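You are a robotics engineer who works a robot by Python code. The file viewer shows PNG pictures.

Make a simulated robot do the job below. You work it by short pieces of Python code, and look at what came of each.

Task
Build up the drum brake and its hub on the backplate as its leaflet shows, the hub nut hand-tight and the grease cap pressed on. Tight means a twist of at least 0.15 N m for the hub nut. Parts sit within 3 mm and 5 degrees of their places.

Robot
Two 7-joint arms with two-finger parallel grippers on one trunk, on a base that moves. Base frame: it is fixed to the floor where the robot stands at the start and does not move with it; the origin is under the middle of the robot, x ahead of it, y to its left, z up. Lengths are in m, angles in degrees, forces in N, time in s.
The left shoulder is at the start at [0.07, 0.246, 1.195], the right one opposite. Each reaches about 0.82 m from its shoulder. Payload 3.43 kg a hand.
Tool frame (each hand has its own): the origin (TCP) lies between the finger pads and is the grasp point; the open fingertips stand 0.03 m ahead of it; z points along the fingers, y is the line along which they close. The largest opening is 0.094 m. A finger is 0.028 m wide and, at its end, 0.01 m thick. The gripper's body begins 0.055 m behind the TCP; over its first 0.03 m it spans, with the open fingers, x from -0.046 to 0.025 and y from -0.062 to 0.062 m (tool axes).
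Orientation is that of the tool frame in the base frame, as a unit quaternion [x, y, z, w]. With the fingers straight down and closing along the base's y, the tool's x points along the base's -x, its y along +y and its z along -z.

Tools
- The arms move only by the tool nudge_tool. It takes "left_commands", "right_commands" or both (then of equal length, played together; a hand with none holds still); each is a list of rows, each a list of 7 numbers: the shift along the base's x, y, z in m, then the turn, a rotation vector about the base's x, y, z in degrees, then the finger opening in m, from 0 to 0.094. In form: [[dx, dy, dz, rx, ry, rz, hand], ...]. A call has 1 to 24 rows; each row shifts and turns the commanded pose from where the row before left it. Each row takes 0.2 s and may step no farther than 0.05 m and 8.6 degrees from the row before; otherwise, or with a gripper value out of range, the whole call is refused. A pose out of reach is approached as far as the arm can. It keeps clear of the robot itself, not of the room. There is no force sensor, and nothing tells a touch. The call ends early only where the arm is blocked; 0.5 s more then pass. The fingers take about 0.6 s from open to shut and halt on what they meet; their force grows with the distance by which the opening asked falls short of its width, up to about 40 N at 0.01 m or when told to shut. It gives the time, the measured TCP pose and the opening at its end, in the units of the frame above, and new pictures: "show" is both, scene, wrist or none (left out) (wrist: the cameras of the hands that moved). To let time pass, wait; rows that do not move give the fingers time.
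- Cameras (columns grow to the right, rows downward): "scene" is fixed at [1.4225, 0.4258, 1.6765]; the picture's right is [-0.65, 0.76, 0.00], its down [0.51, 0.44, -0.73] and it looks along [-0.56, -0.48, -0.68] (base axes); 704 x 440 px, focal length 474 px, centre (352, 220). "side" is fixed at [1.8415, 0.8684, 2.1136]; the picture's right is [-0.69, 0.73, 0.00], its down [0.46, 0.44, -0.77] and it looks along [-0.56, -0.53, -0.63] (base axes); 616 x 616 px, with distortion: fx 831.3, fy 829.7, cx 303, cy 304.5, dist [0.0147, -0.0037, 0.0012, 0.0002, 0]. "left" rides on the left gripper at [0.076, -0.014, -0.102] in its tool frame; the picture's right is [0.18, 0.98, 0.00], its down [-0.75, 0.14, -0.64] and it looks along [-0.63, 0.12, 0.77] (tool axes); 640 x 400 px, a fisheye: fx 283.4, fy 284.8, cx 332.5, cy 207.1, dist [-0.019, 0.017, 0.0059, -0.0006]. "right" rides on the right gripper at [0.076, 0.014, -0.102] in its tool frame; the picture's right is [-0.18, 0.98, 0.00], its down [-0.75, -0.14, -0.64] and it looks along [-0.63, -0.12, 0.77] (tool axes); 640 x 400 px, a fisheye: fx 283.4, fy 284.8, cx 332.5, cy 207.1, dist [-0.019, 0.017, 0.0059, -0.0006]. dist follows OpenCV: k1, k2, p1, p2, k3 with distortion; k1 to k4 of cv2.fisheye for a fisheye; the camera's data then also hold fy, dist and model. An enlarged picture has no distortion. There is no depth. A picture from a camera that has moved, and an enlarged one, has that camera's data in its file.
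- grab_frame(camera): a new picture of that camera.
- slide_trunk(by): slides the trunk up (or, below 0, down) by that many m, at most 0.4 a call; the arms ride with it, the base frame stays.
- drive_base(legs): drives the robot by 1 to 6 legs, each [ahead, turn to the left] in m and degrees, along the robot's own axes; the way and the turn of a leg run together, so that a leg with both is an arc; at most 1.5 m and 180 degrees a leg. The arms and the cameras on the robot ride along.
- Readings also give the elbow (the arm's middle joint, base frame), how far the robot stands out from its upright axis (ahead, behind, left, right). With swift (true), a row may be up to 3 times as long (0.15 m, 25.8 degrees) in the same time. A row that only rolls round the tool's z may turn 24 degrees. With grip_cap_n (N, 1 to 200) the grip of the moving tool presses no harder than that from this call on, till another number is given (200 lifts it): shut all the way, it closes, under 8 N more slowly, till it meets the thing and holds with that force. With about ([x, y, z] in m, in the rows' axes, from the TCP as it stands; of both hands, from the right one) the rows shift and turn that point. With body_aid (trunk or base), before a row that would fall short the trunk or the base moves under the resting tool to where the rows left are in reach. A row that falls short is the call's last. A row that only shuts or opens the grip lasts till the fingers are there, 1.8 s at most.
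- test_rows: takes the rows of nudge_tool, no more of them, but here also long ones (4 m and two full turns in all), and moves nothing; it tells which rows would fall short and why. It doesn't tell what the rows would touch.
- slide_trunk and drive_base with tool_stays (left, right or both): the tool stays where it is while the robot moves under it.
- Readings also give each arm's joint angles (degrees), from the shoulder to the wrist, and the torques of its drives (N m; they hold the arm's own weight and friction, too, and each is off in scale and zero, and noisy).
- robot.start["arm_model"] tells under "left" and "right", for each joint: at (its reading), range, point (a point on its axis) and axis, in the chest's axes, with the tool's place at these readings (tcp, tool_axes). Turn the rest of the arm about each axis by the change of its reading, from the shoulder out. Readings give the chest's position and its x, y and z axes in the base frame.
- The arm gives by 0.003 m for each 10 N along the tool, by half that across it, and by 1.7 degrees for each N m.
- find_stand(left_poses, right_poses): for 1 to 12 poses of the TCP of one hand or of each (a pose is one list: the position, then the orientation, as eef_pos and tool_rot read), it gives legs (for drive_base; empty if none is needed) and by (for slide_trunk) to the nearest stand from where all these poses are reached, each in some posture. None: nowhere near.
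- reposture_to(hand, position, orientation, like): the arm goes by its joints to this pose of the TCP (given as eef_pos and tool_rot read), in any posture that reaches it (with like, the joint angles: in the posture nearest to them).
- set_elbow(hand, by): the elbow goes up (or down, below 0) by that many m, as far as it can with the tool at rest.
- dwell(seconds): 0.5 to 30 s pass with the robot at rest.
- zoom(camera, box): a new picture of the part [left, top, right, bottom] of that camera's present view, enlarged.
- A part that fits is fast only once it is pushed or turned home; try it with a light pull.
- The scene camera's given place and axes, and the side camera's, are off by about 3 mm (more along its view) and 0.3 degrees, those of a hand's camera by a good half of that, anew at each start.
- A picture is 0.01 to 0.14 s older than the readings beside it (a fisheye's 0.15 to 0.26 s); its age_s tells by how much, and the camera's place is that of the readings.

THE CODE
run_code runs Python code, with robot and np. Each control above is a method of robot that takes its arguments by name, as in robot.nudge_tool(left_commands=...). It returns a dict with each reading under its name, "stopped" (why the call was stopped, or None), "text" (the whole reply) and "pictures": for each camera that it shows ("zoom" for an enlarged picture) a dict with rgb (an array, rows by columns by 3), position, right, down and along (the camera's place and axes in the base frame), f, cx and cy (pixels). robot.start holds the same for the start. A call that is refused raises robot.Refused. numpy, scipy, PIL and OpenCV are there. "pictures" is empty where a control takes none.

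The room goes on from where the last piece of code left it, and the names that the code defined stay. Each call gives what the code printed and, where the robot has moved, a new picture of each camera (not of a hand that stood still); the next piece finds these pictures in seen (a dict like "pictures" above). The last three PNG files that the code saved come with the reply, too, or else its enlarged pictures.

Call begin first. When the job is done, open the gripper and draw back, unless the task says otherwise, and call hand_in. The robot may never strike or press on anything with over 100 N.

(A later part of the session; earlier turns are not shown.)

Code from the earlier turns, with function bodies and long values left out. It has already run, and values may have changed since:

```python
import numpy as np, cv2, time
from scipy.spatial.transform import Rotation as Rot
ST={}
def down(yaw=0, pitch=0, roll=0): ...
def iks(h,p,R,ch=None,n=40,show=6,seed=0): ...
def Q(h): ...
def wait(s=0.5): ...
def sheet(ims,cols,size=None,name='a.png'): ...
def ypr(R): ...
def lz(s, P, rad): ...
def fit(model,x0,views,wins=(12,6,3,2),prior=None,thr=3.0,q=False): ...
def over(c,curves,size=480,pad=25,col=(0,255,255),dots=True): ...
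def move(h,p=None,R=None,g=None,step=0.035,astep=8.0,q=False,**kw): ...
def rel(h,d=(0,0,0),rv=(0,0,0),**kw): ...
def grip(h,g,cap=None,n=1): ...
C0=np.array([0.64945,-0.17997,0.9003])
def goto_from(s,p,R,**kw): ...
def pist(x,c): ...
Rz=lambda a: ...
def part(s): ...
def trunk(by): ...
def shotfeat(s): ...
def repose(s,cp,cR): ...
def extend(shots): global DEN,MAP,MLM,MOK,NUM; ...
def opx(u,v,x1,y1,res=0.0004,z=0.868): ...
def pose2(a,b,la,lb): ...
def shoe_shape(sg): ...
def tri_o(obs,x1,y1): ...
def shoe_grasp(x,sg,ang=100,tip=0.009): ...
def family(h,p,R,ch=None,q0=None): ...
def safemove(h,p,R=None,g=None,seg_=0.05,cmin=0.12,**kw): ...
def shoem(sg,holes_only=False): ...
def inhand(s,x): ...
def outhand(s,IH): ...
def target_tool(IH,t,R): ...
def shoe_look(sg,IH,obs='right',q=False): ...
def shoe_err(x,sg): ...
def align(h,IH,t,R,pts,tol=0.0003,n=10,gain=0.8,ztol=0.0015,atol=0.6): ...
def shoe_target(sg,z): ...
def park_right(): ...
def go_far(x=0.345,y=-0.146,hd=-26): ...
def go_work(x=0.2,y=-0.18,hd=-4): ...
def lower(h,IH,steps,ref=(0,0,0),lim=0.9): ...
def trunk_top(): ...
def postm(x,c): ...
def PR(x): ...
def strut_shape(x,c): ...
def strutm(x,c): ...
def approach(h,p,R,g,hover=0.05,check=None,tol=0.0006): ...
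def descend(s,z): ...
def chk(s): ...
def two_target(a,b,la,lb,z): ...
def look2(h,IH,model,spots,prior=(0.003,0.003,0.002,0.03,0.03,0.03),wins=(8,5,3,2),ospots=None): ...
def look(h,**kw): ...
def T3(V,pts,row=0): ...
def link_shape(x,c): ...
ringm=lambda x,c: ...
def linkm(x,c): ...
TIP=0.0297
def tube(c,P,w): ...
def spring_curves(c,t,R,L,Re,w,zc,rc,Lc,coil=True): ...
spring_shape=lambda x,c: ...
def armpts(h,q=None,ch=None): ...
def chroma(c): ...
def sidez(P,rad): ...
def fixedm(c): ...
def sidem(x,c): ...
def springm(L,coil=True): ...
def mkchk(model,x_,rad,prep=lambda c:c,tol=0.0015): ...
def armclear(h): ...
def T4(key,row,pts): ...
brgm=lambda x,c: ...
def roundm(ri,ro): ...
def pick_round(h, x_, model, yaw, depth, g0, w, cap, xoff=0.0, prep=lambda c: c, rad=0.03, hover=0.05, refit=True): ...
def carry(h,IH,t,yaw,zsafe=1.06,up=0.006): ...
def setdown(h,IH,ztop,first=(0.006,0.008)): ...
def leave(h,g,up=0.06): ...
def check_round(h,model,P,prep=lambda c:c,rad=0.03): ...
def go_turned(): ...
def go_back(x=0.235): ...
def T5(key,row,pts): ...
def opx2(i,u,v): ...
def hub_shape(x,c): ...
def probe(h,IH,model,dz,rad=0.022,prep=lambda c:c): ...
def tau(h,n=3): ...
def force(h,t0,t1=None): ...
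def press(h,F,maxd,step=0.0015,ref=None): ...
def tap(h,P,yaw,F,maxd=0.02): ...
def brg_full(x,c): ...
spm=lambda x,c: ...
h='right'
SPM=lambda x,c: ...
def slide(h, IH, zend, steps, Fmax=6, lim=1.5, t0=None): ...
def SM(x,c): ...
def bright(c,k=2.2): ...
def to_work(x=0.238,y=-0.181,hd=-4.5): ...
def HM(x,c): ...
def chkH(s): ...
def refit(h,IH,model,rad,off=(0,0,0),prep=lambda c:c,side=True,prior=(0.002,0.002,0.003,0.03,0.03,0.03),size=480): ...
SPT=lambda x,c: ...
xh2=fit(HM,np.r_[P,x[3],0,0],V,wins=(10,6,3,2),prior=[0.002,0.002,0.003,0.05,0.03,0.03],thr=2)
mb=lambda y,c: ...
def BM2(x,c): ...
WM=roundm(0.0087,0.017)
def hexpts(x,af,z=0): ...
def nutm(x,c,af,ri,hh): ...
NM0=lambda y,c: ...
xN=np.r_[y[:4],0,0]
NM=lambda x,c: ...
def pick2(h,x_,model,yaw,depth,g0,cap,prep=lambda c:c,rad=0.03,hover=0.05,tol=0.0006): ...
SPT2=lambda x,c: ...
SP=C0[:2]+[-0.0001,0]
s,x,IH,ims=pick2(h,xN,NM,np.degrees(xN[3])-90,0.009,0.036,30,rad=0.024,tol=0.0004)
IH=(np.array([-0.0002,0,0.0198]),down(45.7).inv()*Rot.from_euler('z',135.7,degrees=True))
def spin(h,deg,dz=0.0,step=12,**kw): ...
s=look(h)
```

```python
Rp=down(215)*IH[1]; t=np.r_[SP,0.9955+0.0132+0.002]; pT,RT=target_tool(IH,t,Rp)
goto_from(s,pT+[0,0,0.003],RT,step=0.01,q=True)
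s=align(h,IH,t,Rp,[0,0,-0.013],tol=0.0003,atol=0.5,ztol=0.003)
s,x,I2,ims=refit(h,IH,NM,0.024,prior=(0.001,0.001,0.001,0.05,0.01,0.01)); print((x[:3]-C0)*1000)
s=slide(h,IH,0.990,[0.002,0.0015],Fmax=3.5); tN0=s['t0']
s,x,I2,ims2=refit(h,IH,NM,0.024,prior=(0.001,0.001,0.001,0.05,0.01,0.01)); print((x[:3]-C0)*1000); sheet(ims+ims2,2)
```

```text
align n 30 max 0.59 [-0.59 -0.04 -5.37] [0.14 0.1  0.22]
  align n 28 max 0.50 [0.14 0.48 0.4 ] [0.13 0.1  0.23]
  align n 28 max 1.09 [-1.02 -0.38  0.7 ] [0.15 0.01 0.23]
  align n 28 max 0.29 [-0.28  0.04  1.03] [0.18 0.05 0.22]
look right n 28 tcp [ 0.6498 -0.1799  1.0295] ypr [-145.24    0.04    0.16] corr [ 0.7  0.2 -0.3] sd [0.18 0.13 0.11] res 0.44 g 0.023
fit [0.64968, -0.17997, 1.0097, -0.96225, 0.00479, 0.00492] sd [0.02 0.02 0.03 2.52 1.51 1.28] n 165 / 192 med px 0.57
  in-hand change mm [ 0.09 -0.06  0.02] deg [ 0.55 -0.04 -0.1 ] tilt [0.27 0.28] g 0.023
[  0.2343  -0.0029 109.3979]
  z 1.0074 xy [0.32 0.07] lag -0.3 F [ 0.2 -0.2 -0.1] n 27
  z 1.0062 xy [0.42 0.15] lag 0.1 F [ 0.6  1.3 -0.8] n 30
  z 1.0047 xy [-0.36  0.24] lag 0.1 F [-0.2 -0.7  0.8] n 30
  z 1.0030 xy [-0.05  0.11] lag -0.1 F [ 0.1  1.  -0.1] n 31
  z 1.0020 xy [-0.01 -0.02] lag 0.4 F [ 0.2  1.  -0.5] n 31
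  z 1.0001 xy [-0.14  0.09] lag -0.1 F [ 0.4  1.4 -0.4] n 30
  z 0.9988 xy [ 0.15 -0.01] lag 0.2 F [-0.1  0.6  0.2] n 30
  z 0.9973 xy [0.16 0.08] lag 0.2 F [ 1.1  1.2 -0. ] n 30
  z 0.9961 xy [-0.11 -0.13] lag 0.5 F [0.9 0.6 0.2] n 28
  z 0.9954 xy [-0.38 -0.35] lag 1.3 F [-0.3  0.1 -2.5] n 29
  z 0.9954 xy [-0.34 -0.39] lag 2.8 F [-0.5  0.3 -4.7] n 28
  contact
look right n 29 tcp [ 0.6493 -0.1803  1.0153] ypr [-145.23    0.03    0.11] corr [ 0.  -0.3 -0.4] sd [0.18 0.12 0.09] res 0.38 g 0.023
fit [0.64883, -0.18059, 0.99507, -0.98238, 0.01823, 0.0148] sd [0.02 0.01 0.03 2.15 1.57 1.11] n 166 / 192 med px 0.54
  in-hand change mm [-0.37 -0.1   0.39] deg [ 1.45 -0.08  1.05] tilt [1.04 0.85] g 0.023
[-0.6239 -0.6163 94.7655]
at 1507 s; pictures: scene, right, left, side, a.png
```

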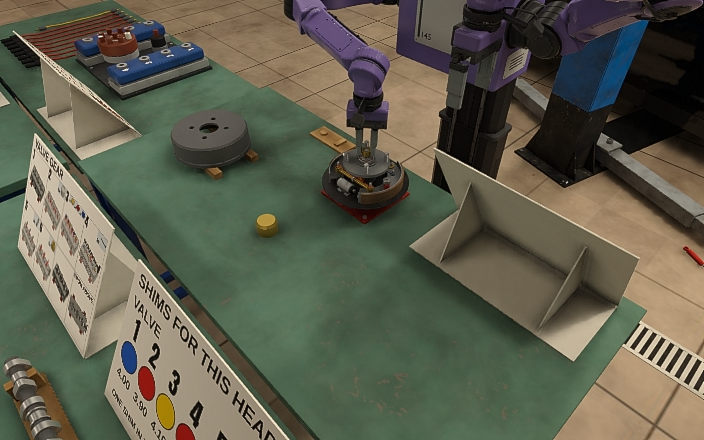

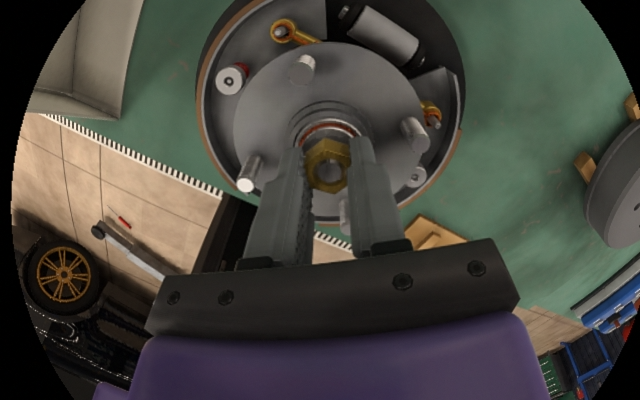

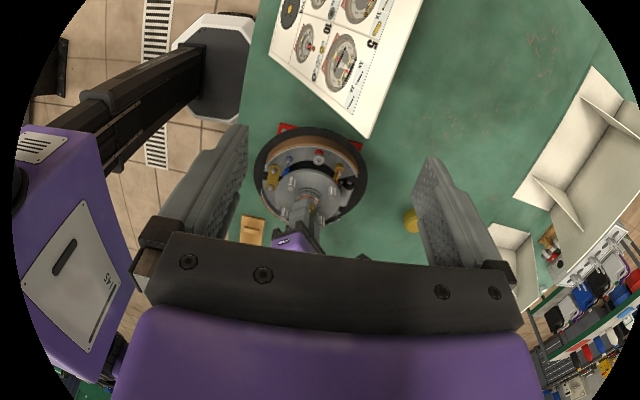

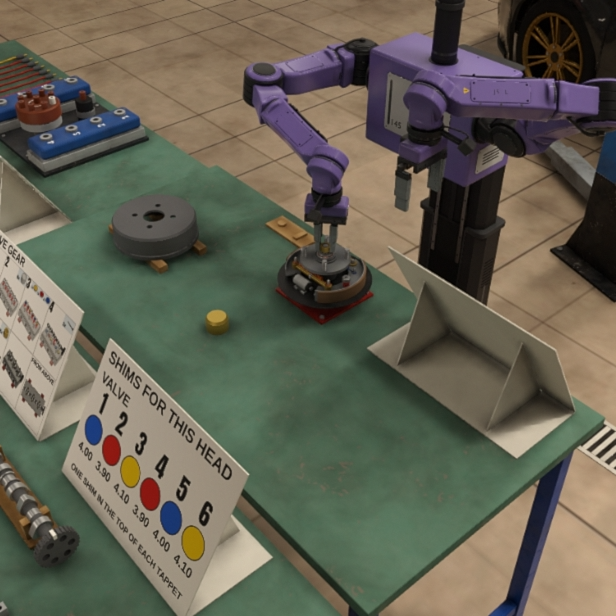

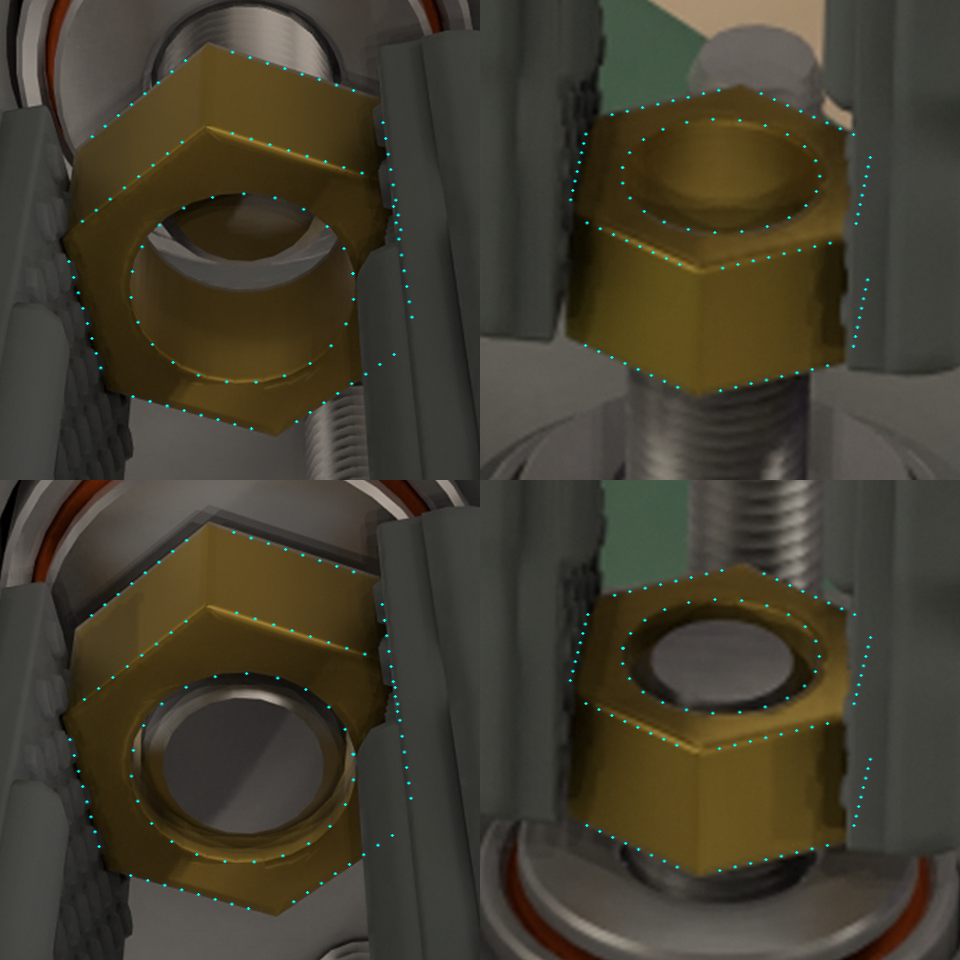

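```python
LOG=[]; turned=0
def nut_state(tag=''):
    s=look(h,q=True); x0=outhand(s,IH); T=ST['right_joint torques']
    print(tag,'turned',turned,'yaw %.1f'%ypr(s['R'])[0],'J7 %.1f'%Q(h)[6],'tau7 %.2f'%T[6],'z %.4f'%x0[2],'xy',((x0[:2]-SP)*1000).round(2),'tilt',np.degrees(x0[4:]).round(1),'n',s['n'],'g',s['g'],'T',T[:4],'q3 %.0f'%Q(h)[2]); LOG.append((turned,x0[2],T[6])); return s,x0,T
for i in range(5):
    rel(h,rv=[0,0,-24],q=True); turned+=24; s,x0,T=nut_state()
    if abs(T[6])>0.2: break
s,x,I2,ims=refit(h,IH,NM,0.024,prior=(0.001,0.001,0.001,0.05,0.01,0.01)); print((x[:3]-C0)*1000); sheet(ims,2)
```

```text
turned 24 yaw -169.0 J7 -87.4 tau7 0.02 z 0.9952 xy [-0.49 -0.29] tilt [-0.1 -0.1] n 36 g 0.023 T [12.12, -0.4, 7.27, 0.21] q3 78
 turned 48 yaw 167.2 J7 -65.9 tau7 0.03 z 0.9953 xy [-0.26 -0.37] tilt [-0. -0.] n 37 g 0.023 T [12.83, 0.12, 7.59, -1.33] q3 74
 turned 72 yaw 143.0 J7 -44.1 tau7 0.01 z 0.9950 xy [-0.43 -0.16] tilt [-0.  -0.1] n 31 g 0.023 T [11.67, 0.61, 5.97, -1.27] q3 70
 turned 96 yaw 119.2 J7 -22.6 tau7 0.02 z 0.9950 xy [-0.38 -0.  ] tilt [-0.  -0.1] n 31 g 0.023 T [11.64, 0.76, 5.72, -1.39] q3 66
 turned 120 yaw 95.1 J7 -1.3 tau7 0.04 z 0.9948 xy [-0.41  0.15] tilt [-0.  -0.1] n 33 g 0.023 T [12.67, 1.64, 6.26, -1.76] q3 62
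look right n 32 tcp [ 0.649  -0.1801  1.0146] ypr [95.14 -0.04 -0.08] corr [-0.4 -0.4  0.3] sd [0.11 0.14 0.11] res 0.30 g 0.023
fit [0.6491, -0.17981, 0.99503, -3.0497, -0.00531, -0.0015] sd [0.01 0.01 0.02 2.18 1.25 1.56] n 123 / 192 med px 0.50
  in-hand change mm [-0.06 -0.15 -0.2 ] deg [-0.02  0.27 -0.13] tilt [-0.3  -0.09] g 0.023
[-0.346   0.162  94.7308]
at 1516 s; pictures: scene, right, side, a.png
```

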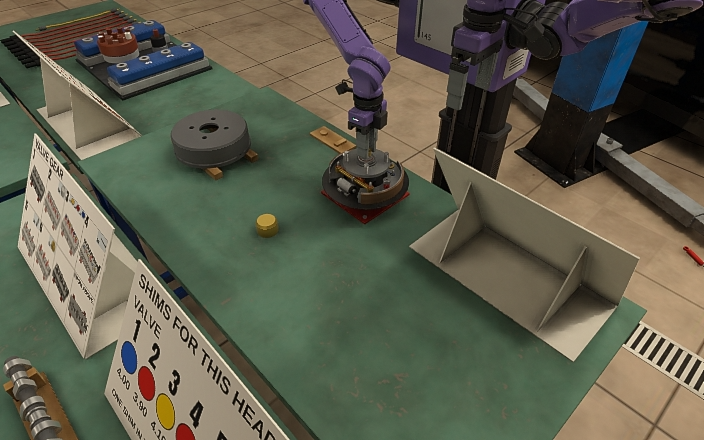

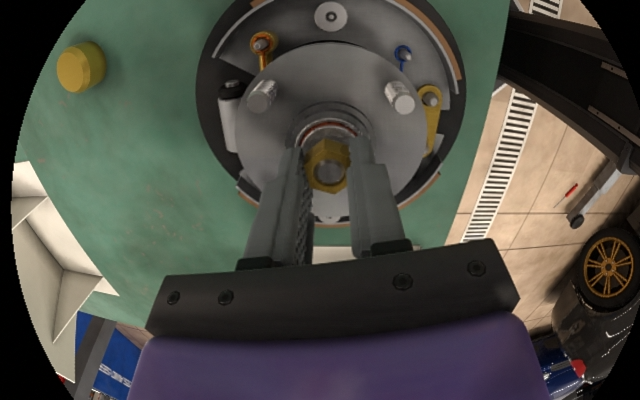

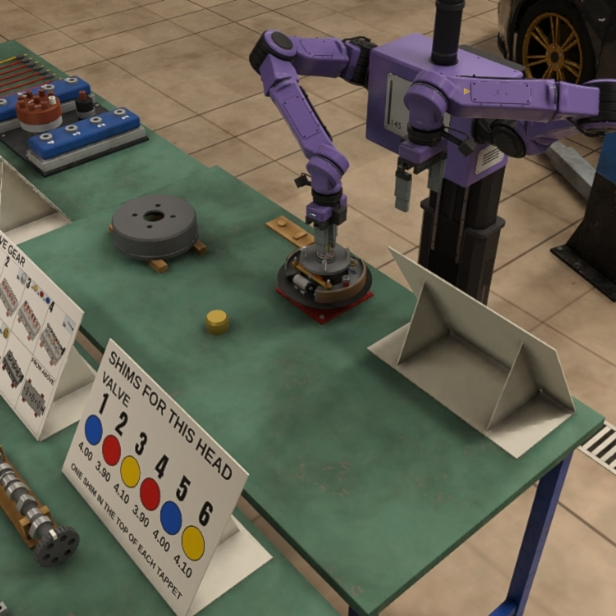

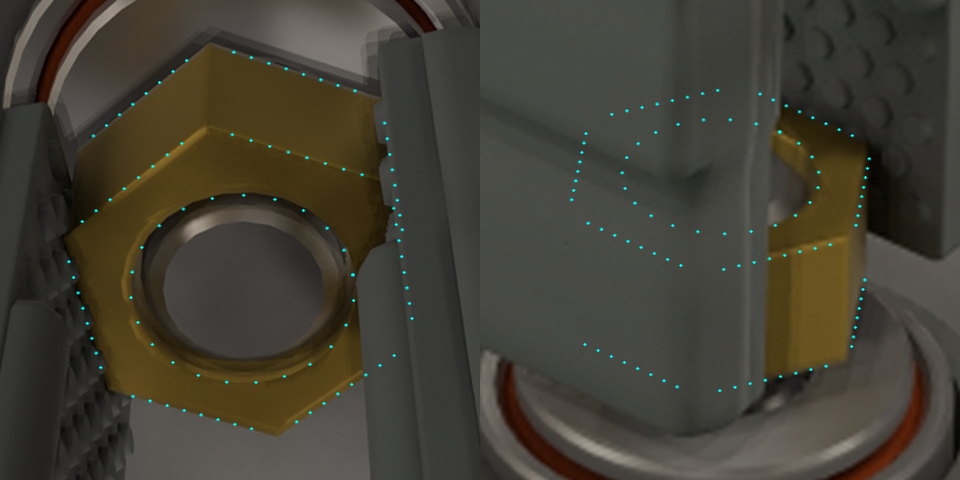

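```python
PITCH=0.0015
def stroke(total,step=24,tmax=0.12):
    global turned
    done=0
    while done<total-1e-6:
        d=min(step,total-done); rel(h,[0,0,-PITCH*d/360],[0,0,-d],q=True); turned+=d; done+=d; s,x0,T=nut_state()
        if T[6]>tmax: print('torque rising'); return False
    return True
ok=stroke(160,40)
trunk(0.002); s,x0,T=nut_state('unload')
s,x,I2,ims=refit(h,IH,NM,0.024,prior=(0.001,0.001,0.001,0.05,0.01,0.01)); print((x[:3]-C0)*1000); sheet(ims,2)
```

```text
turned 160 yaw 54.8 J7 33.5 tau7 0.04 z 0.9947 xy [-0.18  0.21] tilt [-0.1 -0.1] n 24 g 0.023 T [11.28, 1.33, 5.73, -1.49] q3 55
 turned 200 yaw 15.2 J7 66.1 tau7 0.04 z 0.9945 xy [-0.    0.15] tilt [-0.  -0.1] n 31 g 0.023 T [11.59, 2.18, 5.48, -2.41] q3 49
 turned 240 yaw -25.1 J7 97.5 tau7 0.02 z 0.9944 xy [ 0.08 -0.11] tilt [-0.  -0.1] n 48 g 0.023 T [11.44, 3.69, 4.18, -3.07] q3 42
 turned 280 yaw -65.0 J7 126.7 tau7 0.02 z 0.9941 xy [ 0.17 -0.27] tilt [-0. -0.] n 33 g 0.023 T [10.66, 4.06, 2.9, -4.08] q3 36
unload turned 280 yaw -65.0 J7 126.6 tau7 -0.03 z 0.9942 xy [ 0.21 -0.25] tilt [-0.  0.] n 33 g 0.023 T [12.05, 4.66, 3.7, -4.92] q3 36
look right n 33 tcp [ 0.6494 -0.18    1.014 ] ypr [-64.95   0.06  -0.02] corr [-0.2  0.5 -0.5] sd [0.11 0.15 0.1 ] res 0.25 g 0.023
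fit [0.64931, -0.17997, 0.99486, 0.44414, 0.01153, -0.01321] sd [0.01 0.02 0.03 2.03 1.28 1.74] n 94 / 192 med px 0.35
  in-hand change mm [ 0.26 -0.11 -0.7 ] deg [-0.99  0.33 -0.39] tilt [ 0.66 -0.76] g 0.023
[-0.1397 -0.0028 94.5577]
at 1526 s; pictures: scene, right, side, a.png
```

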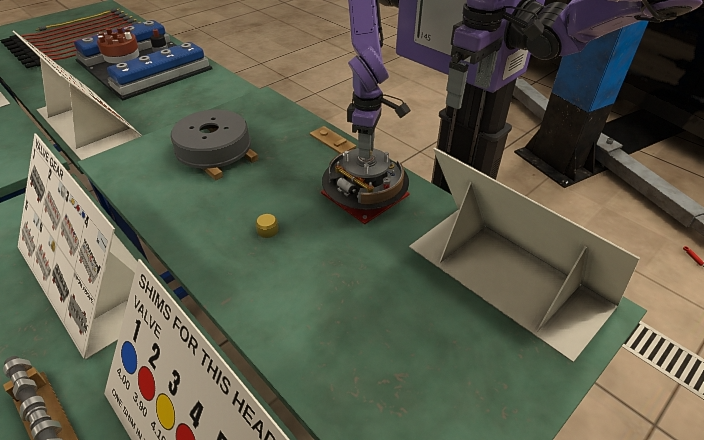

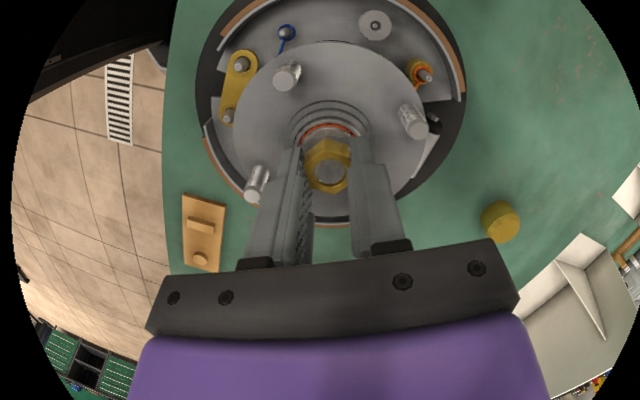

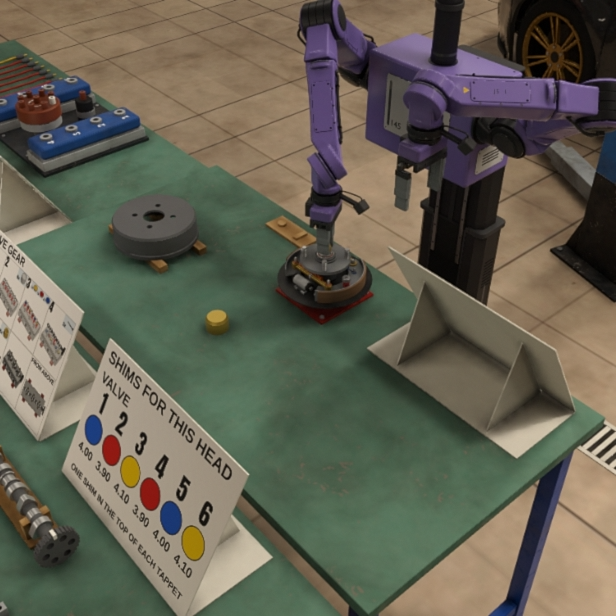

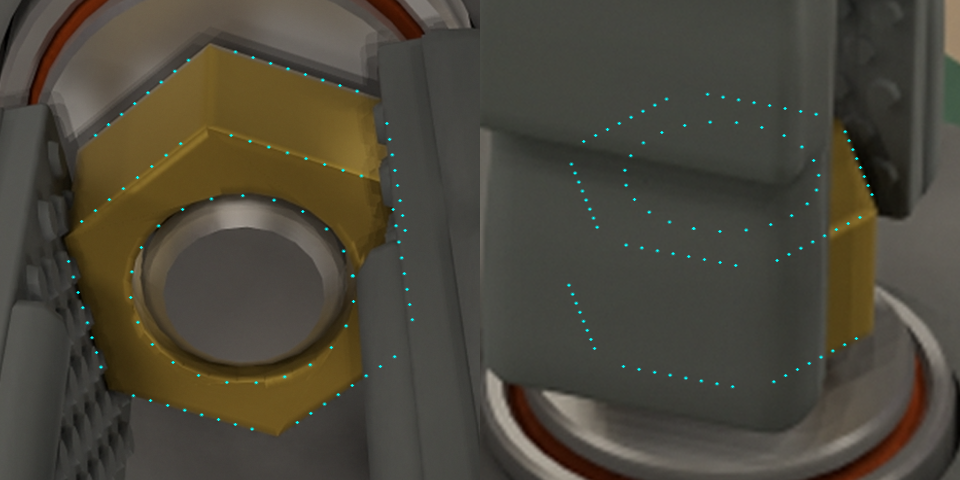

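```python
def regrip(back=300,cap=30):
    s=look(h,q=True); zt=outhand(s,IH)[2]; y0=ypr(s['R'])[0]
    grip(h,0.037); rel(h,rv=[0,0,back/2],q=True); rel(h,rv=[0,0,back/2],q=True)
    p=np.r_[SP,zt+IH[0][2]]; R=down(y0+back)
    for i in range(4):
        s=look(h,q=True); e=p-s['p']; er=(R*s['R'].inv()).as_rotvec(degrees=True); print('   regrip err',(e*1000).round(2),er.round(2),'J7',Q(h)[6])
        assert np.abs(er).max()<3 and np.abs(e).max()<0.004
        if np.abs(e[:2]).max()<0.0006 and abs(e[2])<0.001 and np.abs(er).max()<1: break
        rel(h,e*0.8,er*0.8*(np.abs(er)>0.5),q=True)
    grip(h,0.0,cap=cap); return nut_state('gripped')
ims=[]
for k in range(2):
    regrip(); ok=stroke(300,60)
    s,x,I2,im=refit(h,IH,NM,0.024,prior=(0.001,0.001,0.001,0.05,0.01,0.01)); print((x[:3]-C0)*1000); ims+=im
    if not ok: break
sheet(ims,2)
```

```text
right grip 0.0374
   regrip err [-1.29 -0.26 -3.05] [-0.1  -0.22  0.38] J7 -128.6
   regrip err [-0.52 -1.12  0.11] [-0.09 -0.23  0.44] J7 -128.5
   regrip err [-0.48  0.13  0.29] [-0.06 -0.22  0.45] J7 -128.6
right grip 0.0233
gripped turned 280 yaw -125.3 J7 -128.6 tau7 0.01 z 0.9938 xy [-0.29 -0.71] tilt [0.  0.3] n 23 g 0.0233 T [15.35, 0.15, 10.07, -0.32] q3 83
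 turned 340 yaw 174.9 J7 -73.1 tau7 -0.03 z 0.9935 xy [-0.78 -0.42] tilt [0.4 0.1] n 35 g 0.0233 T [14.61, 1.35, 8.96, -1.04] q3 74
 turned 400 yaw 115.1 J7 -19.2 tau7 0.04 z 0.9933 xy [-0.62  0.49] tilt [ 0.2 -0.2] n 32 g 0.0233 T [14.73, 2.68, 7.49, -2.33] q3 65
 turned 460 yaw 54.6 J7 33.1 tau7 0.02 z 0.9931 xy [0.04 0.58] tilt [-0.  -0.3] n 22 g 0.0234 T [13.42, 2.4, 6.7, -1.93] q3 54
 turned 520 yaw -5.1 J7 81.4 tau7 0.03 z 0.9929 xy [0.57 0.01] tilt [-0.2 -0.1] n 42 g 0.0234 T [14.66, 4.73, 6.0, -4.0] q3 45
 turned 580 yaw -65.3 J7 125.7 tau7 0.02 z 0.9926 xy [ 0.28 -0.75] tilt [-0.1 -0. ] n 31 g 0.0234 T [14.72, 6.31, 4.43, -5.23] q3 35
look right n 31 tcp [ 0.6496 -0.1804  1.0123] ypr [-65.28   0.11   0.  ] corr [ 0.3  0.5 -0.1] sd [0.11 0.15 0.1 ] res 0.27 g 0.0234
fit [0.64931, -0.17995, 0.99356, 0.43844, 0.01207, -0.01344] sd [0.01 0.02 0.03 2.05 1.33 1.78] n 91 / 192 med px 0.32
  in-hand change mm [ 0.79 -0.07 -1.03] deg [-0.99  0.41 -0.4 ] tilt [ 0.69 -0.77] g 0.0234
[-0.1389  0.0179 93.2609]
right grip 0.0373
   regrip err [ 1.5   1.64 -2.  ] [-0.17  0.1   0.16] J7 -128.1
   regrip err [-0.05 -0.38  0.24] [-0.12  0.05  0.19] J7 -128.3
right grip 0.0233
gripped turned 580 yaw -125.5 J7 -128.4 tau7 0.00 z 0.9922 xy [0.47 0.3 ] tilt [ 0.1 -0. ] n 22 g 0.0233 T [15.38, 0.17, 9.98, -0.27] q3 83
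 turned 640 yaw 174.6 J7 -72.8 tau7 0.03 z 0.9920 xy [ 0.46 -0.41] tilt [ 0.  -0.1] n 36 g 0.0233 T [16.29, 1.11, 10.82, -1.8] q3 74
 turned 700 yaw 114.5 J7 -18.5 tau7 0.00 z 0.9917 xy [-0.07 -0.67] tilt [-0.2 -0. ] n 32 g 0.0233 T [17.12, 1.71, 11.62, -3.35] q3 65
 turned 760 yaw 54.7 J7 33.0 tau7 -0.03 z 0.9915 xy [-0.65 -0.47] tilt [-0.2  0.1] n 24 g 0.0233 T [16.34, 3.57, 9.8, -5.05] q3 55
 turned 820 yaw -5.3 J7 81.3 tau7 -0.01 z 0.9912 xy [-0.69  0.1 ] tilt [0.1 0.2] n 41 g 0.0233 T [15.48, 5.41, 5.36, -5.29] q3 44
 turned 880 yaw -65.4 J7 126.5 tau7 0.03 z 0.9909 xy [-0.21  0.48] tilt [0.1 0.1] n 31 g 0.0233 T [16.57, 7.5, 4.66, -8.69] q3 36
look right n 30 tcp [ 0.649  -0.1794  1.0107] ypr [-65.43  -0.14  -0.01] corr [-0.3  0.6 -0.2] sd [0.12 0.16 0.1 ] res 0.24 g 0.0233
fit [0.64904, -0.17999, 0.99162, 0.37969, 0.02791, 0.02046] sd [0.01 0.03 0.05 2.82 1.83 2.02] n 74 / 192 med px 0.59
  in-hand change mm [-0.41 -0.24 -0.75] deg [0.43 1.79 2.81] tilt [1.6  1.17] g 0.0233
[-0.4092 -0.017  91.3229]
at 1582 s; pictures: scene, right, side, a.png
```

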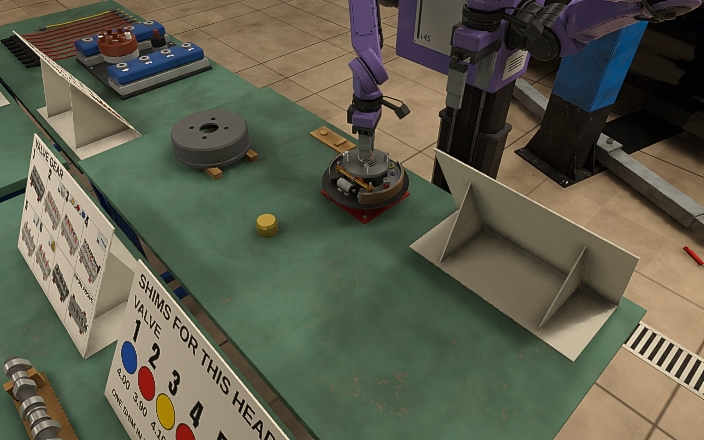

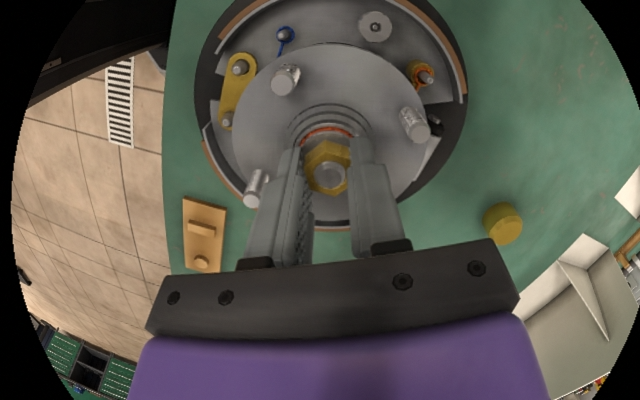

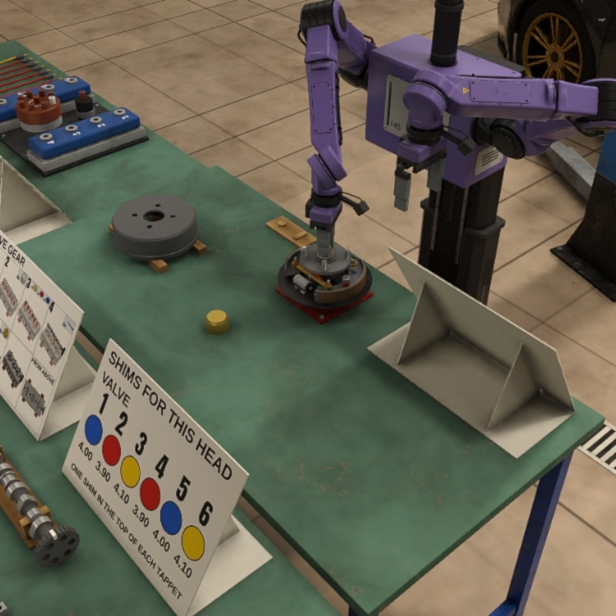

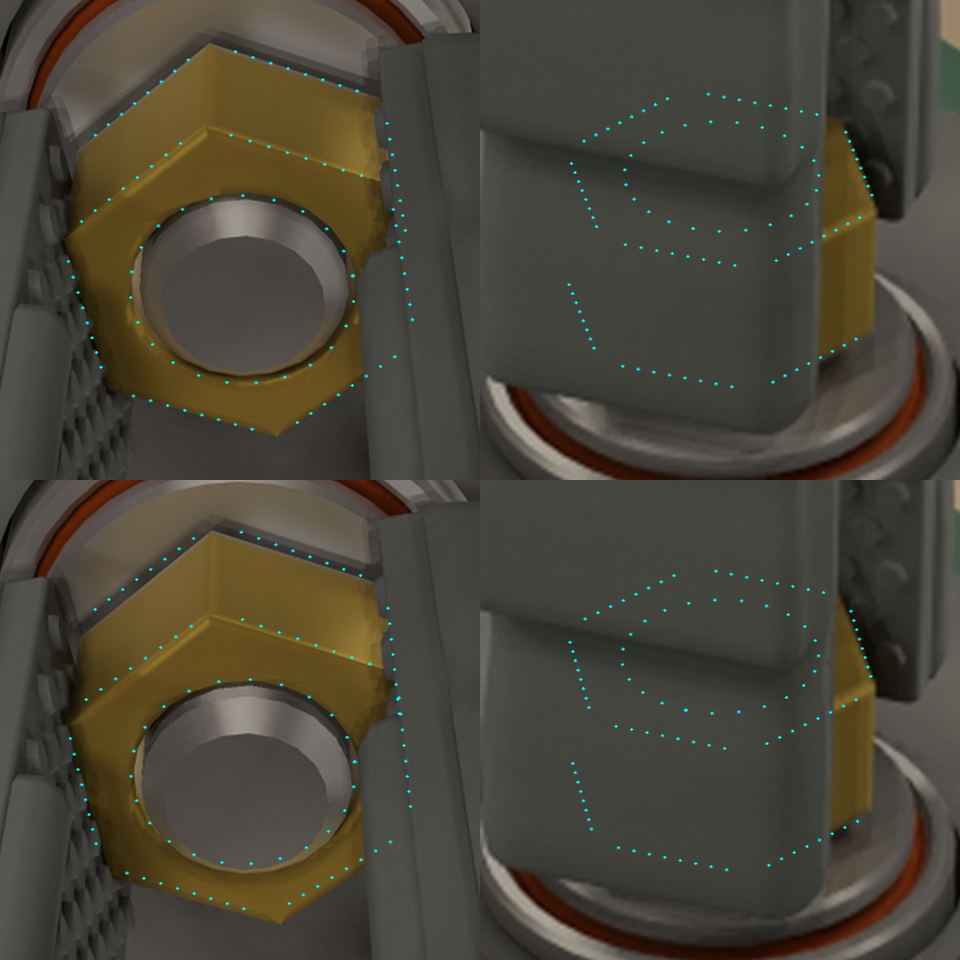

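```python
def regrip(back=300,cap=30):
    s=look(h,q=True); zt=0.9954-PITCH*turned/360; y0=215-turned; yh=ypr(s['R'])[0]; y0=yh+((y0-yh+30)%60-30)
    grip(h,0.037); rel(h,[0,0,0.001],rv=[0,0,back/2],q=True); rel(h,rv=[0,0,back/2],q=True)
    p=np.r_[SP,zt+IH[0][2]+0.0005]; R=down(y0+back)
    for i in range(6):
        s=look(h,q=True); e=p-s['p']; er=(R*s['R'].inv()).as_rotvec(degrees=True); print('   regrip err',(e*1000).round(2),er.round(2),'J7',Q(h)[6])
        assert np.abs(er).max()<4 and np.abs(e).max()<0.006
        if np.abs(e[:2]).max()<0.0005 and abs(e[2])<0.0008 and np.abs(er).max()<1: break
        rel(h,e*0.8,er*0.8*(np.abs(er)>0.5),q=True)
    grip(h,0.0,cap=cap); return nut_state('gripped')
regrip(); ok=stroke(300,60)
if ok: regrip(); ok=stroke(200,40)
if ok: ok=stroke(100,20)
s=look(h); sheet([lz(s,np.r_[SP,0.985],0.026),sidez(np.r_[SP,0.985],0.03)],2,(480,480))
```

```text
right grip 0.0371
   regrip err [-0.12 -1.79 -1.85] [ 0.   -0.05  0.75] J7 -127.5
   regrip err [-0.17 -0.16 -0.65] [ 0.02 -0.08  0.13] J7 -128.3
right grip 0.0231
gripped turned 880 yaw -125.1 J7 -128.2 tau7 0.00 z 0.9938 xy [-0.36 -0.84] tilt [-0.   0.1] n 23 g 0.0231 T [14.17, -0.15, 8.97, 0.01] q3 84
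 turned 940 yaw 175.0 J7 -72.9 tau7 0.02 z 0.9936 xy [-0.98 -0.39] tilt [0.2 0. ] n 36 g 0.0231 T [13.35, 1.49, 7.21, -1.47] q3 75
 turned 1000 yaw 114.7 J7 -18.1 tau7 0.03 z 0.9932 xy [-0.8   0.47] tilt [ 0.2 -0.2] n 32 g 0.0231 T [13.2, 2.5, 6.35, -1.04] q3 66
 turned 1060 yaw 55.1 J7 33.9 tau7 0.02 z 0.9931 xy [0.14 0.72] tilt [ 0.1 -0.2] n 23 g 0.0231 T [14.05, 3.5, 5.64, -2.79] q3 56
 turned 1120 yaw -5.3 J7 82.4 tau7 0.03 z 0.9928 xy [ 0.68 -0.  ] tilt [-0.  -0.2] n 42 g 0.0231 T [12.4, 4.08, 4.16, -3.16] q3 45
 turned 1180 yaw -65.2 J7 127.2 tau7 0.04 z 0.9925 xy [ 0.31 -0.86] tilt [-0.1 -0. ] n 31 g 0.0231 T [12.31, 5.08, 3.7, -4.58] q3 36
right grip 0.0372
   regrip err [ 0.5   0.55 -4.55] [ 0.02 -0.21  0.27] J7 -128.1
   regrip err [-0.31 -0.25 -0.38] [ 0.02 -0.21  0.31] J7 -128.3
right grip 0.0231
gripped turned 1180 yaw -125.3 J7 -128.3 tau7 -0.01 z 0.9914 xy [0.37 0.1 ] tilt [-0.   0.2] n 22 g 0.0231 T [14.25, -0.17, 8.87, 0.02] q3 83
 turned 1220 yaw -165.2 J7 -91.3 tau7 -0.03 z 0.9911 xy [ 0.25 -0.27] tilt [0.2 0.2] n 35 g 0.0231 T [14.56, 1.77, 8.63, -1.48] q3 78
 turned 1260 yaw 155.0 J7 -54.8 tau7 -0.02 z 0.9910 xy [ 0.14 -0.52] tilt [0.2 0.1] n 33 g 0.0231 T [14.64, 2.21, 8.28, -2.27] q3 72
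 turned 1300 yaw 114.6 J7 -17.4 tau7 0.04 z 0.9908 xy [-0.2  -0.62] tilt [ 0.2 -0.1] n 32 g 0.0231 T [15.16, 2.37, 7.73, -2.69] q3 67
 turned 1340 yaw 74.9 J7 17.5 tau7 0.04 z 0.9907 xy [-0.57 -0.67] tilt [ 0.2 -0.2] n 30 g 0.0231 T [13.89, 3.07, 6.14, -3.05] q3 60
 turned 1380 yaw 34.7 J7 51.6 tau7 0.06 z 0.9905 xy [-0.47 -0.05] tilt [-0.1 -0.1] n 26 g 0.0231 T [15.1, 4.08, 6.25, -4.95] q3 53
 turned 1400 yaw 14.9 J7 68.1 tau7 0.02 z 0.9904 xy [-0.42 -0.01] tilt [-0.1 -0. ] n 31 g 0.0231 T [14.9, 4.34, 5.72, -5.39] q3 50
 turned 1420 yaw -5.0 J7 83.3 tau7 0.07 z 0.9904 xy [-0.52  0.07] tilt [-0.1 -0.1] n 41 g 0.0231 T [13.68, 4.63, 5.16, -4.39] q3 46
 turned 1440 yaw -24.7 J7 98.6 tau7 0.25 z 0.9904 xy [-0.34  0.18] tilt [-0.1  0. ] n 48 g 0.0231 T [15.04, 5.46, 5.34, -6.77] q3 43
torque rising
look right n 49 tcp [ 0.6487 -0.1797  1.0101] ypr [-24.72   0.06  -0.11] corr [0.5 0.4 0. ] sd [0.11 0.13 0.1 ] res 0.34 g 0.0231
at 1637 s; pictures: scene, right, side, a.png
```

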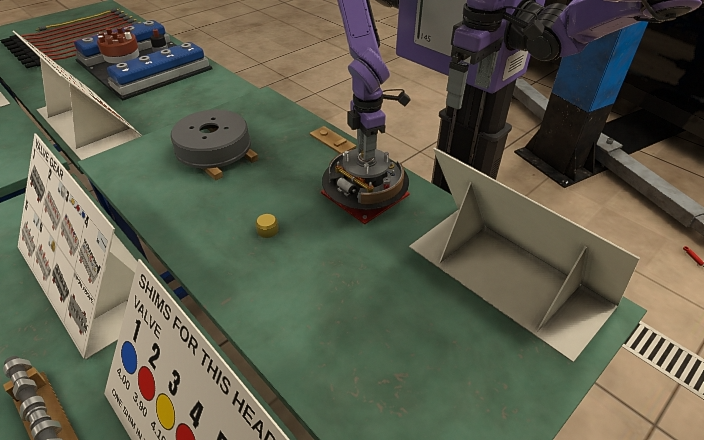

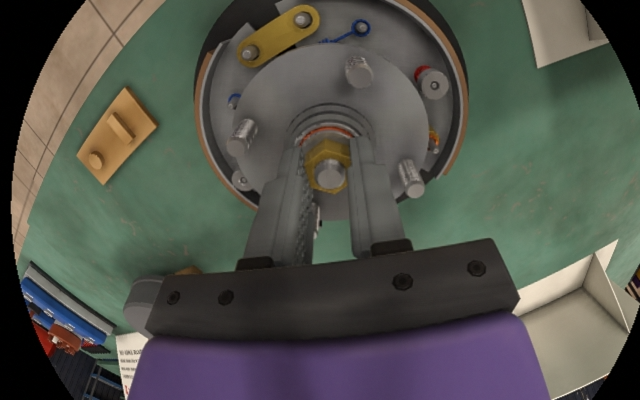

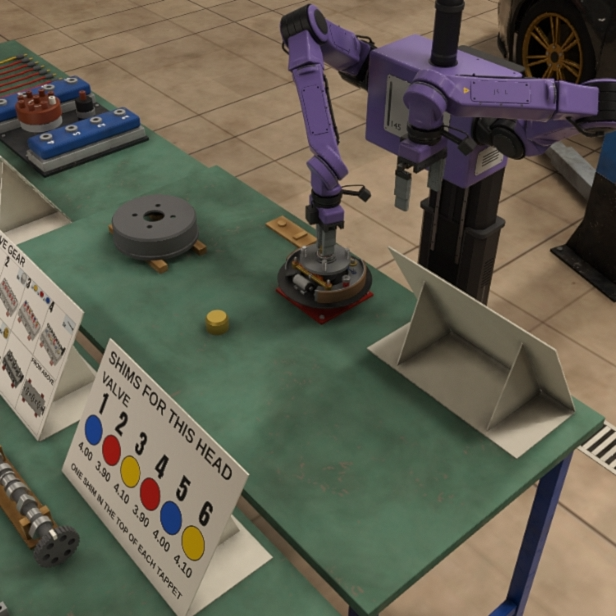

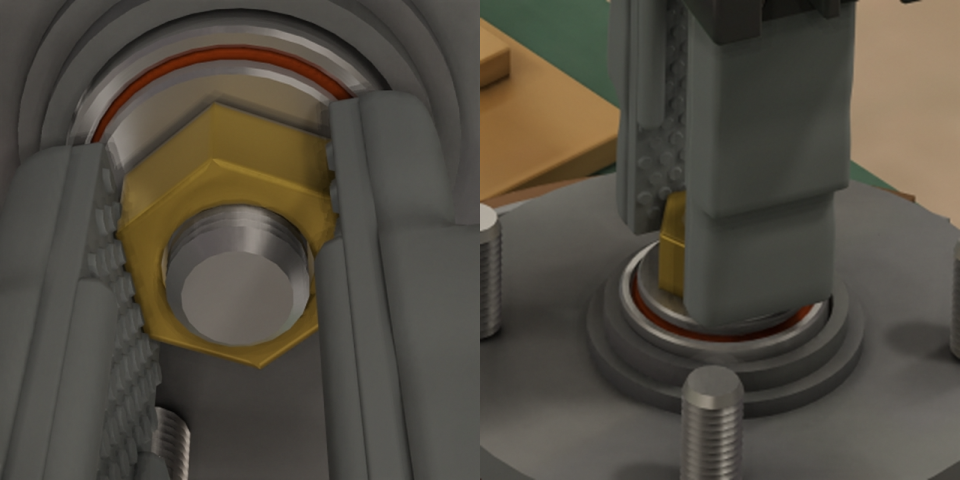

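```python
print(tau(h,3)[6])
for i in range(8):
    rel(h,rv=[0,0,-3],q=True); turned+=3; s,x0,T=nut_state(); t7=tau(h,2)[6]; print('   held',t7)
    if max(T[6],t7+0.03)>0.39 or s['g']>0.0245: break
s=look(h); sheet([lz(s,np.r_[SP,0.985],0.026),sidez(np.r_[SP,0.985],0.03)],2,(480,480))
```

```text
0.23666666666666666
 turned 1443 yaw -27.0 J7 100.2 tau7 0.76 z 0.9904 xy [-0.1   0.04] tilt [-0.1 -0. ] n 47 g 0.0236 T [16.15, 5.6, 6.18, -7.29] q3 42
   held 0.715
look right n 45 tcp [ 0.6491 -0.1799  1.0102] ypr [-27.1    0.09  -0.07] corr [-0.4  0.4 -0.2] sd [0.11 0.14 0.11] res 0.39 g 0.0236
at 1641 s; pictures: scene, side, a.png
```

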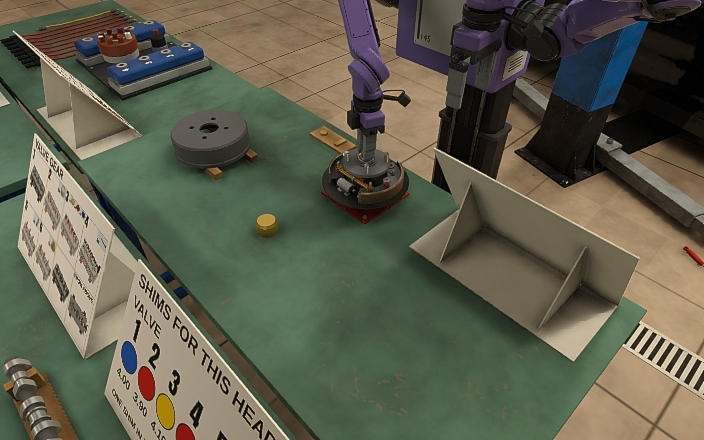

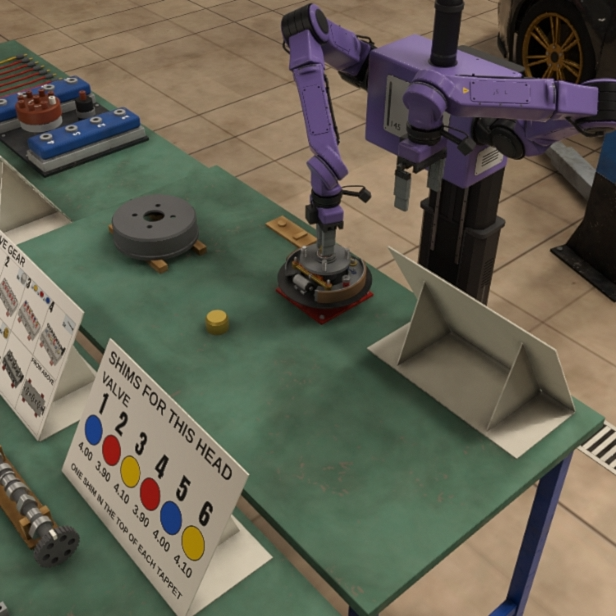

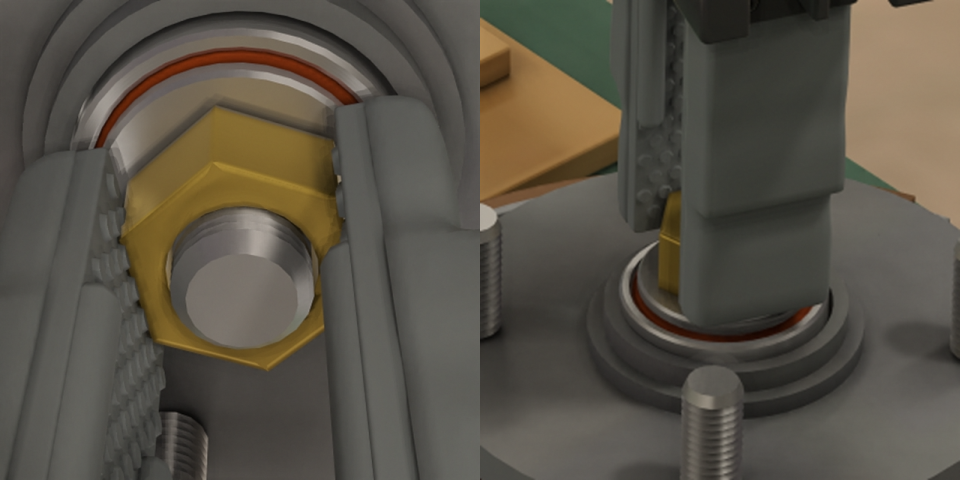

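```python
grip(h,0.040); wait(0.5); print(tau(h,1)[6]); trunk_top(); rel(h,[0,0,0.035],step=0.015,q=True); grip(h,0.094,cap=200)
s=look(h); P=np.r_[SP,0.9893]; V=[lz(s,P-[0,0,0.005],0.026),sidez(P-[0,0,0.005],0.03)]
xn2=fit(NM,np.r_[P,np.radians(-26+90),0,0],V,wins=(10,6,3,2),prior=[0.001,0.001,0.002,0.05,0.01,0.01],thr=2); print((xn2[:3]-C0)*1000,np.degrees(xn2[3:]))
P=np.r_[C0[:2],0.9700]; V2=[lz(s,P,0.07),sidez(P,0.075)]
xh2=fit(HM,xh2,V2,wins=(10,6,3,2),prior=[0.002,0.002,0.003,0.05,0.03,0.03],thr=2); print((xh2[:3]-C0)*1000,np.degrees(xh2[3:]))
sheet([over(k,NM(xn2,k),480,pad=120) for k in V]+[over(k,HM(xh2,k),480,pad=40) for k in V2],2)
```

```text
right grip 0.0407
0.02
right grip 0.0939
look right n 27 tcp [ 0.6486 -0.1777  1.0625] ypr [-28.11   0.12  -0.07] corr [0.9 0.1 0.2] sd [0.18 0.23 0.13] res 0.40 g 0.0939
fit [0.64937, -0.17999, 0.98956, 1.12764, -0.00674, -0.00183] sd [0.01 0.01 0.02 1.84 1.17 1.37] n 161 / 192 med px 0.42
[-0.077  -0.0183 89.2596] [64.6092 -0.3863 -0.105 ]
fit [0.64893, -0.17963, 0.97011, 2.24992, 0.00147, -0.00032] sd [0.01 0.01 0.02 0.51 0.48 0.48] n 308 / 348 med px 0.21
[-0.5209  0.3406 69.813 ] [128.9109   0.0845  -0.0182]
at 1647 s; pictures: scene, right, left, side, a.png
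```

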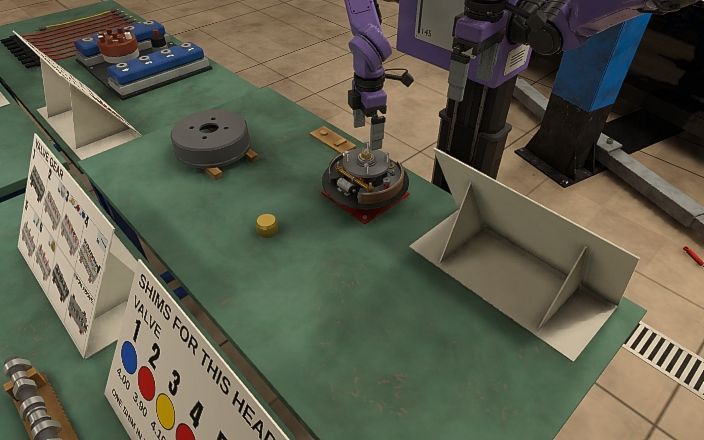

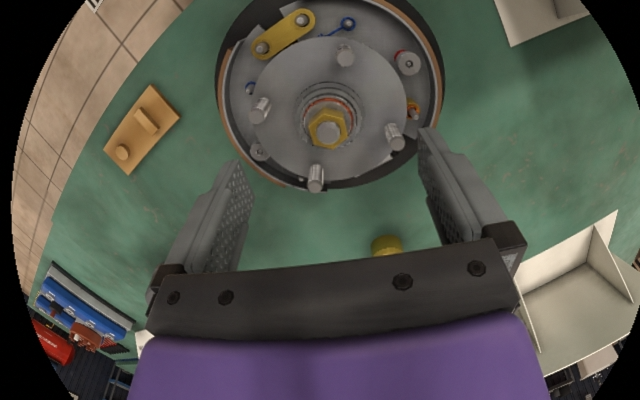

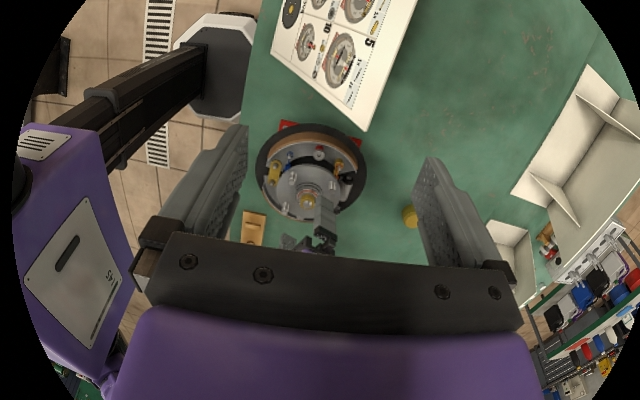

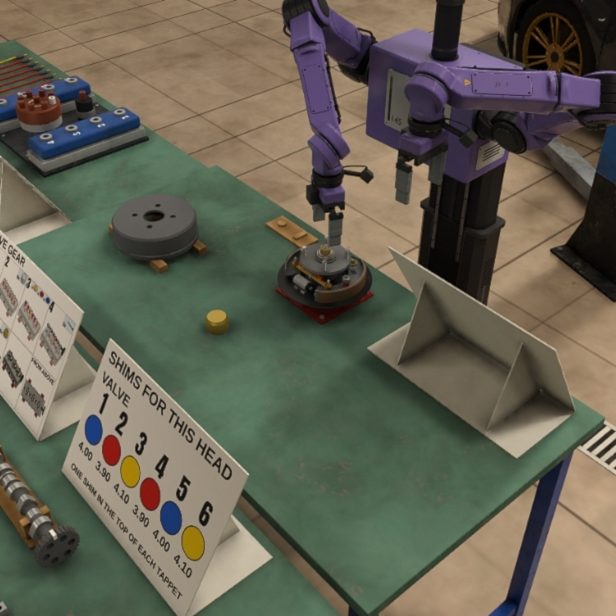

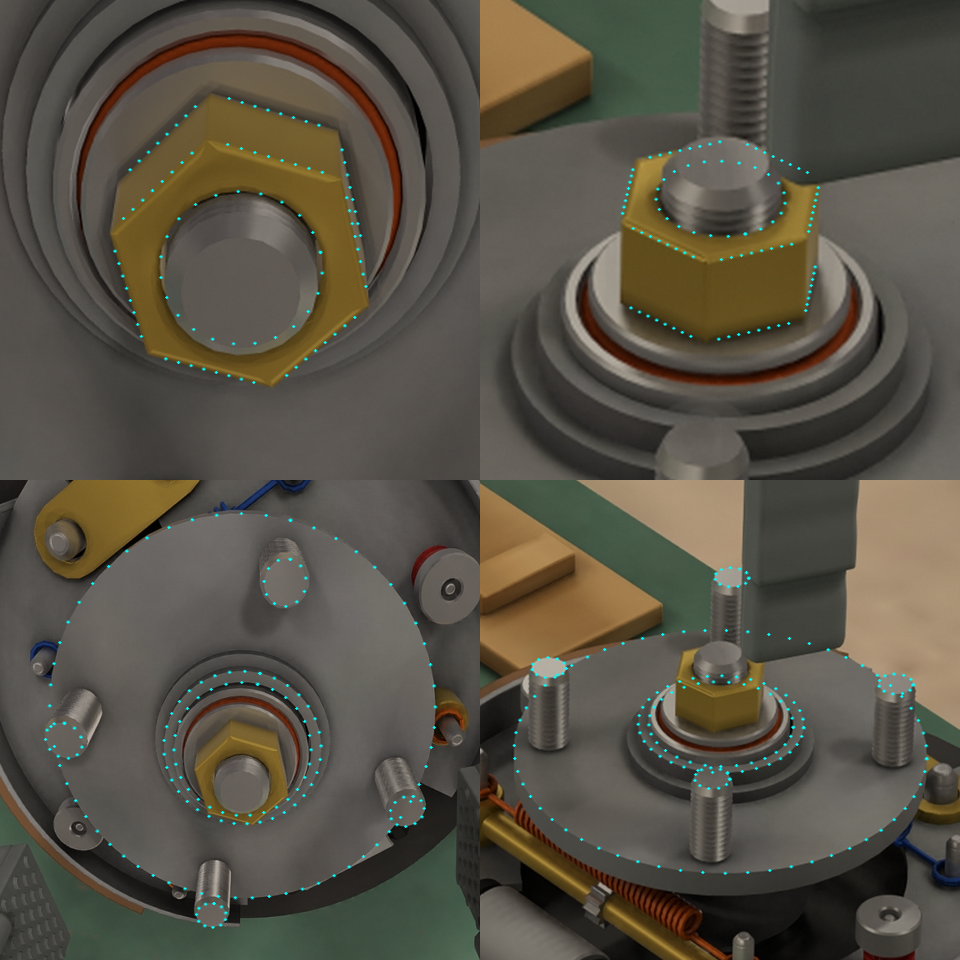

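```python
move(h,[0.66,-0.40,1.08],down(20),q=True)
PD=np.array([0.78,-0.67,0.91]); DV=[]
for p,R in [([0.76,-0.66,1.07],down(20)),([0.66,-0.60,0.99],down(-25,25))]:
    move(h,p,R); s=look(h); DV.append(lz(s,PD,0.14))
DV.append(sidez(PD-[0,0,0.02],0.16)); 
sheet(DV,2,(616,616))
```

```text
right pos [ 0.764  -0.6624  1.0682] ypr [19.7  -0.38 -0.17] err [ 4.  -2.4 -1.8] g 0.0939 q [118  46  38  63 -32 -88   5] el [ 0.44 -0.63  1.33]
look right n 37 tcp [ 0.7621 -0.6645  1.0684] ypr [19.73 -0.3  -0.18] corr [-0.4 -1.6 -0.2] sd [0.23 0.17 0.14] res 0.22 g 0.0939
right pos [ 0.6578 -0.5989  0.9917] ypr [-24.87  25.07   0.09] err [-2.2  1.1  1.7] g 0.0939 q [144  68  12 119 -99 -56  90] el [ 0.33 -0.7   1.34]
look right n 40 tcp [ 0.6567 -0.5991  0.9917] ypr [-24.85  24.98   0.09] corr [ 0.1 -0.7 -0.2] sd [0.07 0.09 0.06] res 0.36 g 0.0939
at 1654 s; pictures: scene, right, side, a.png
```

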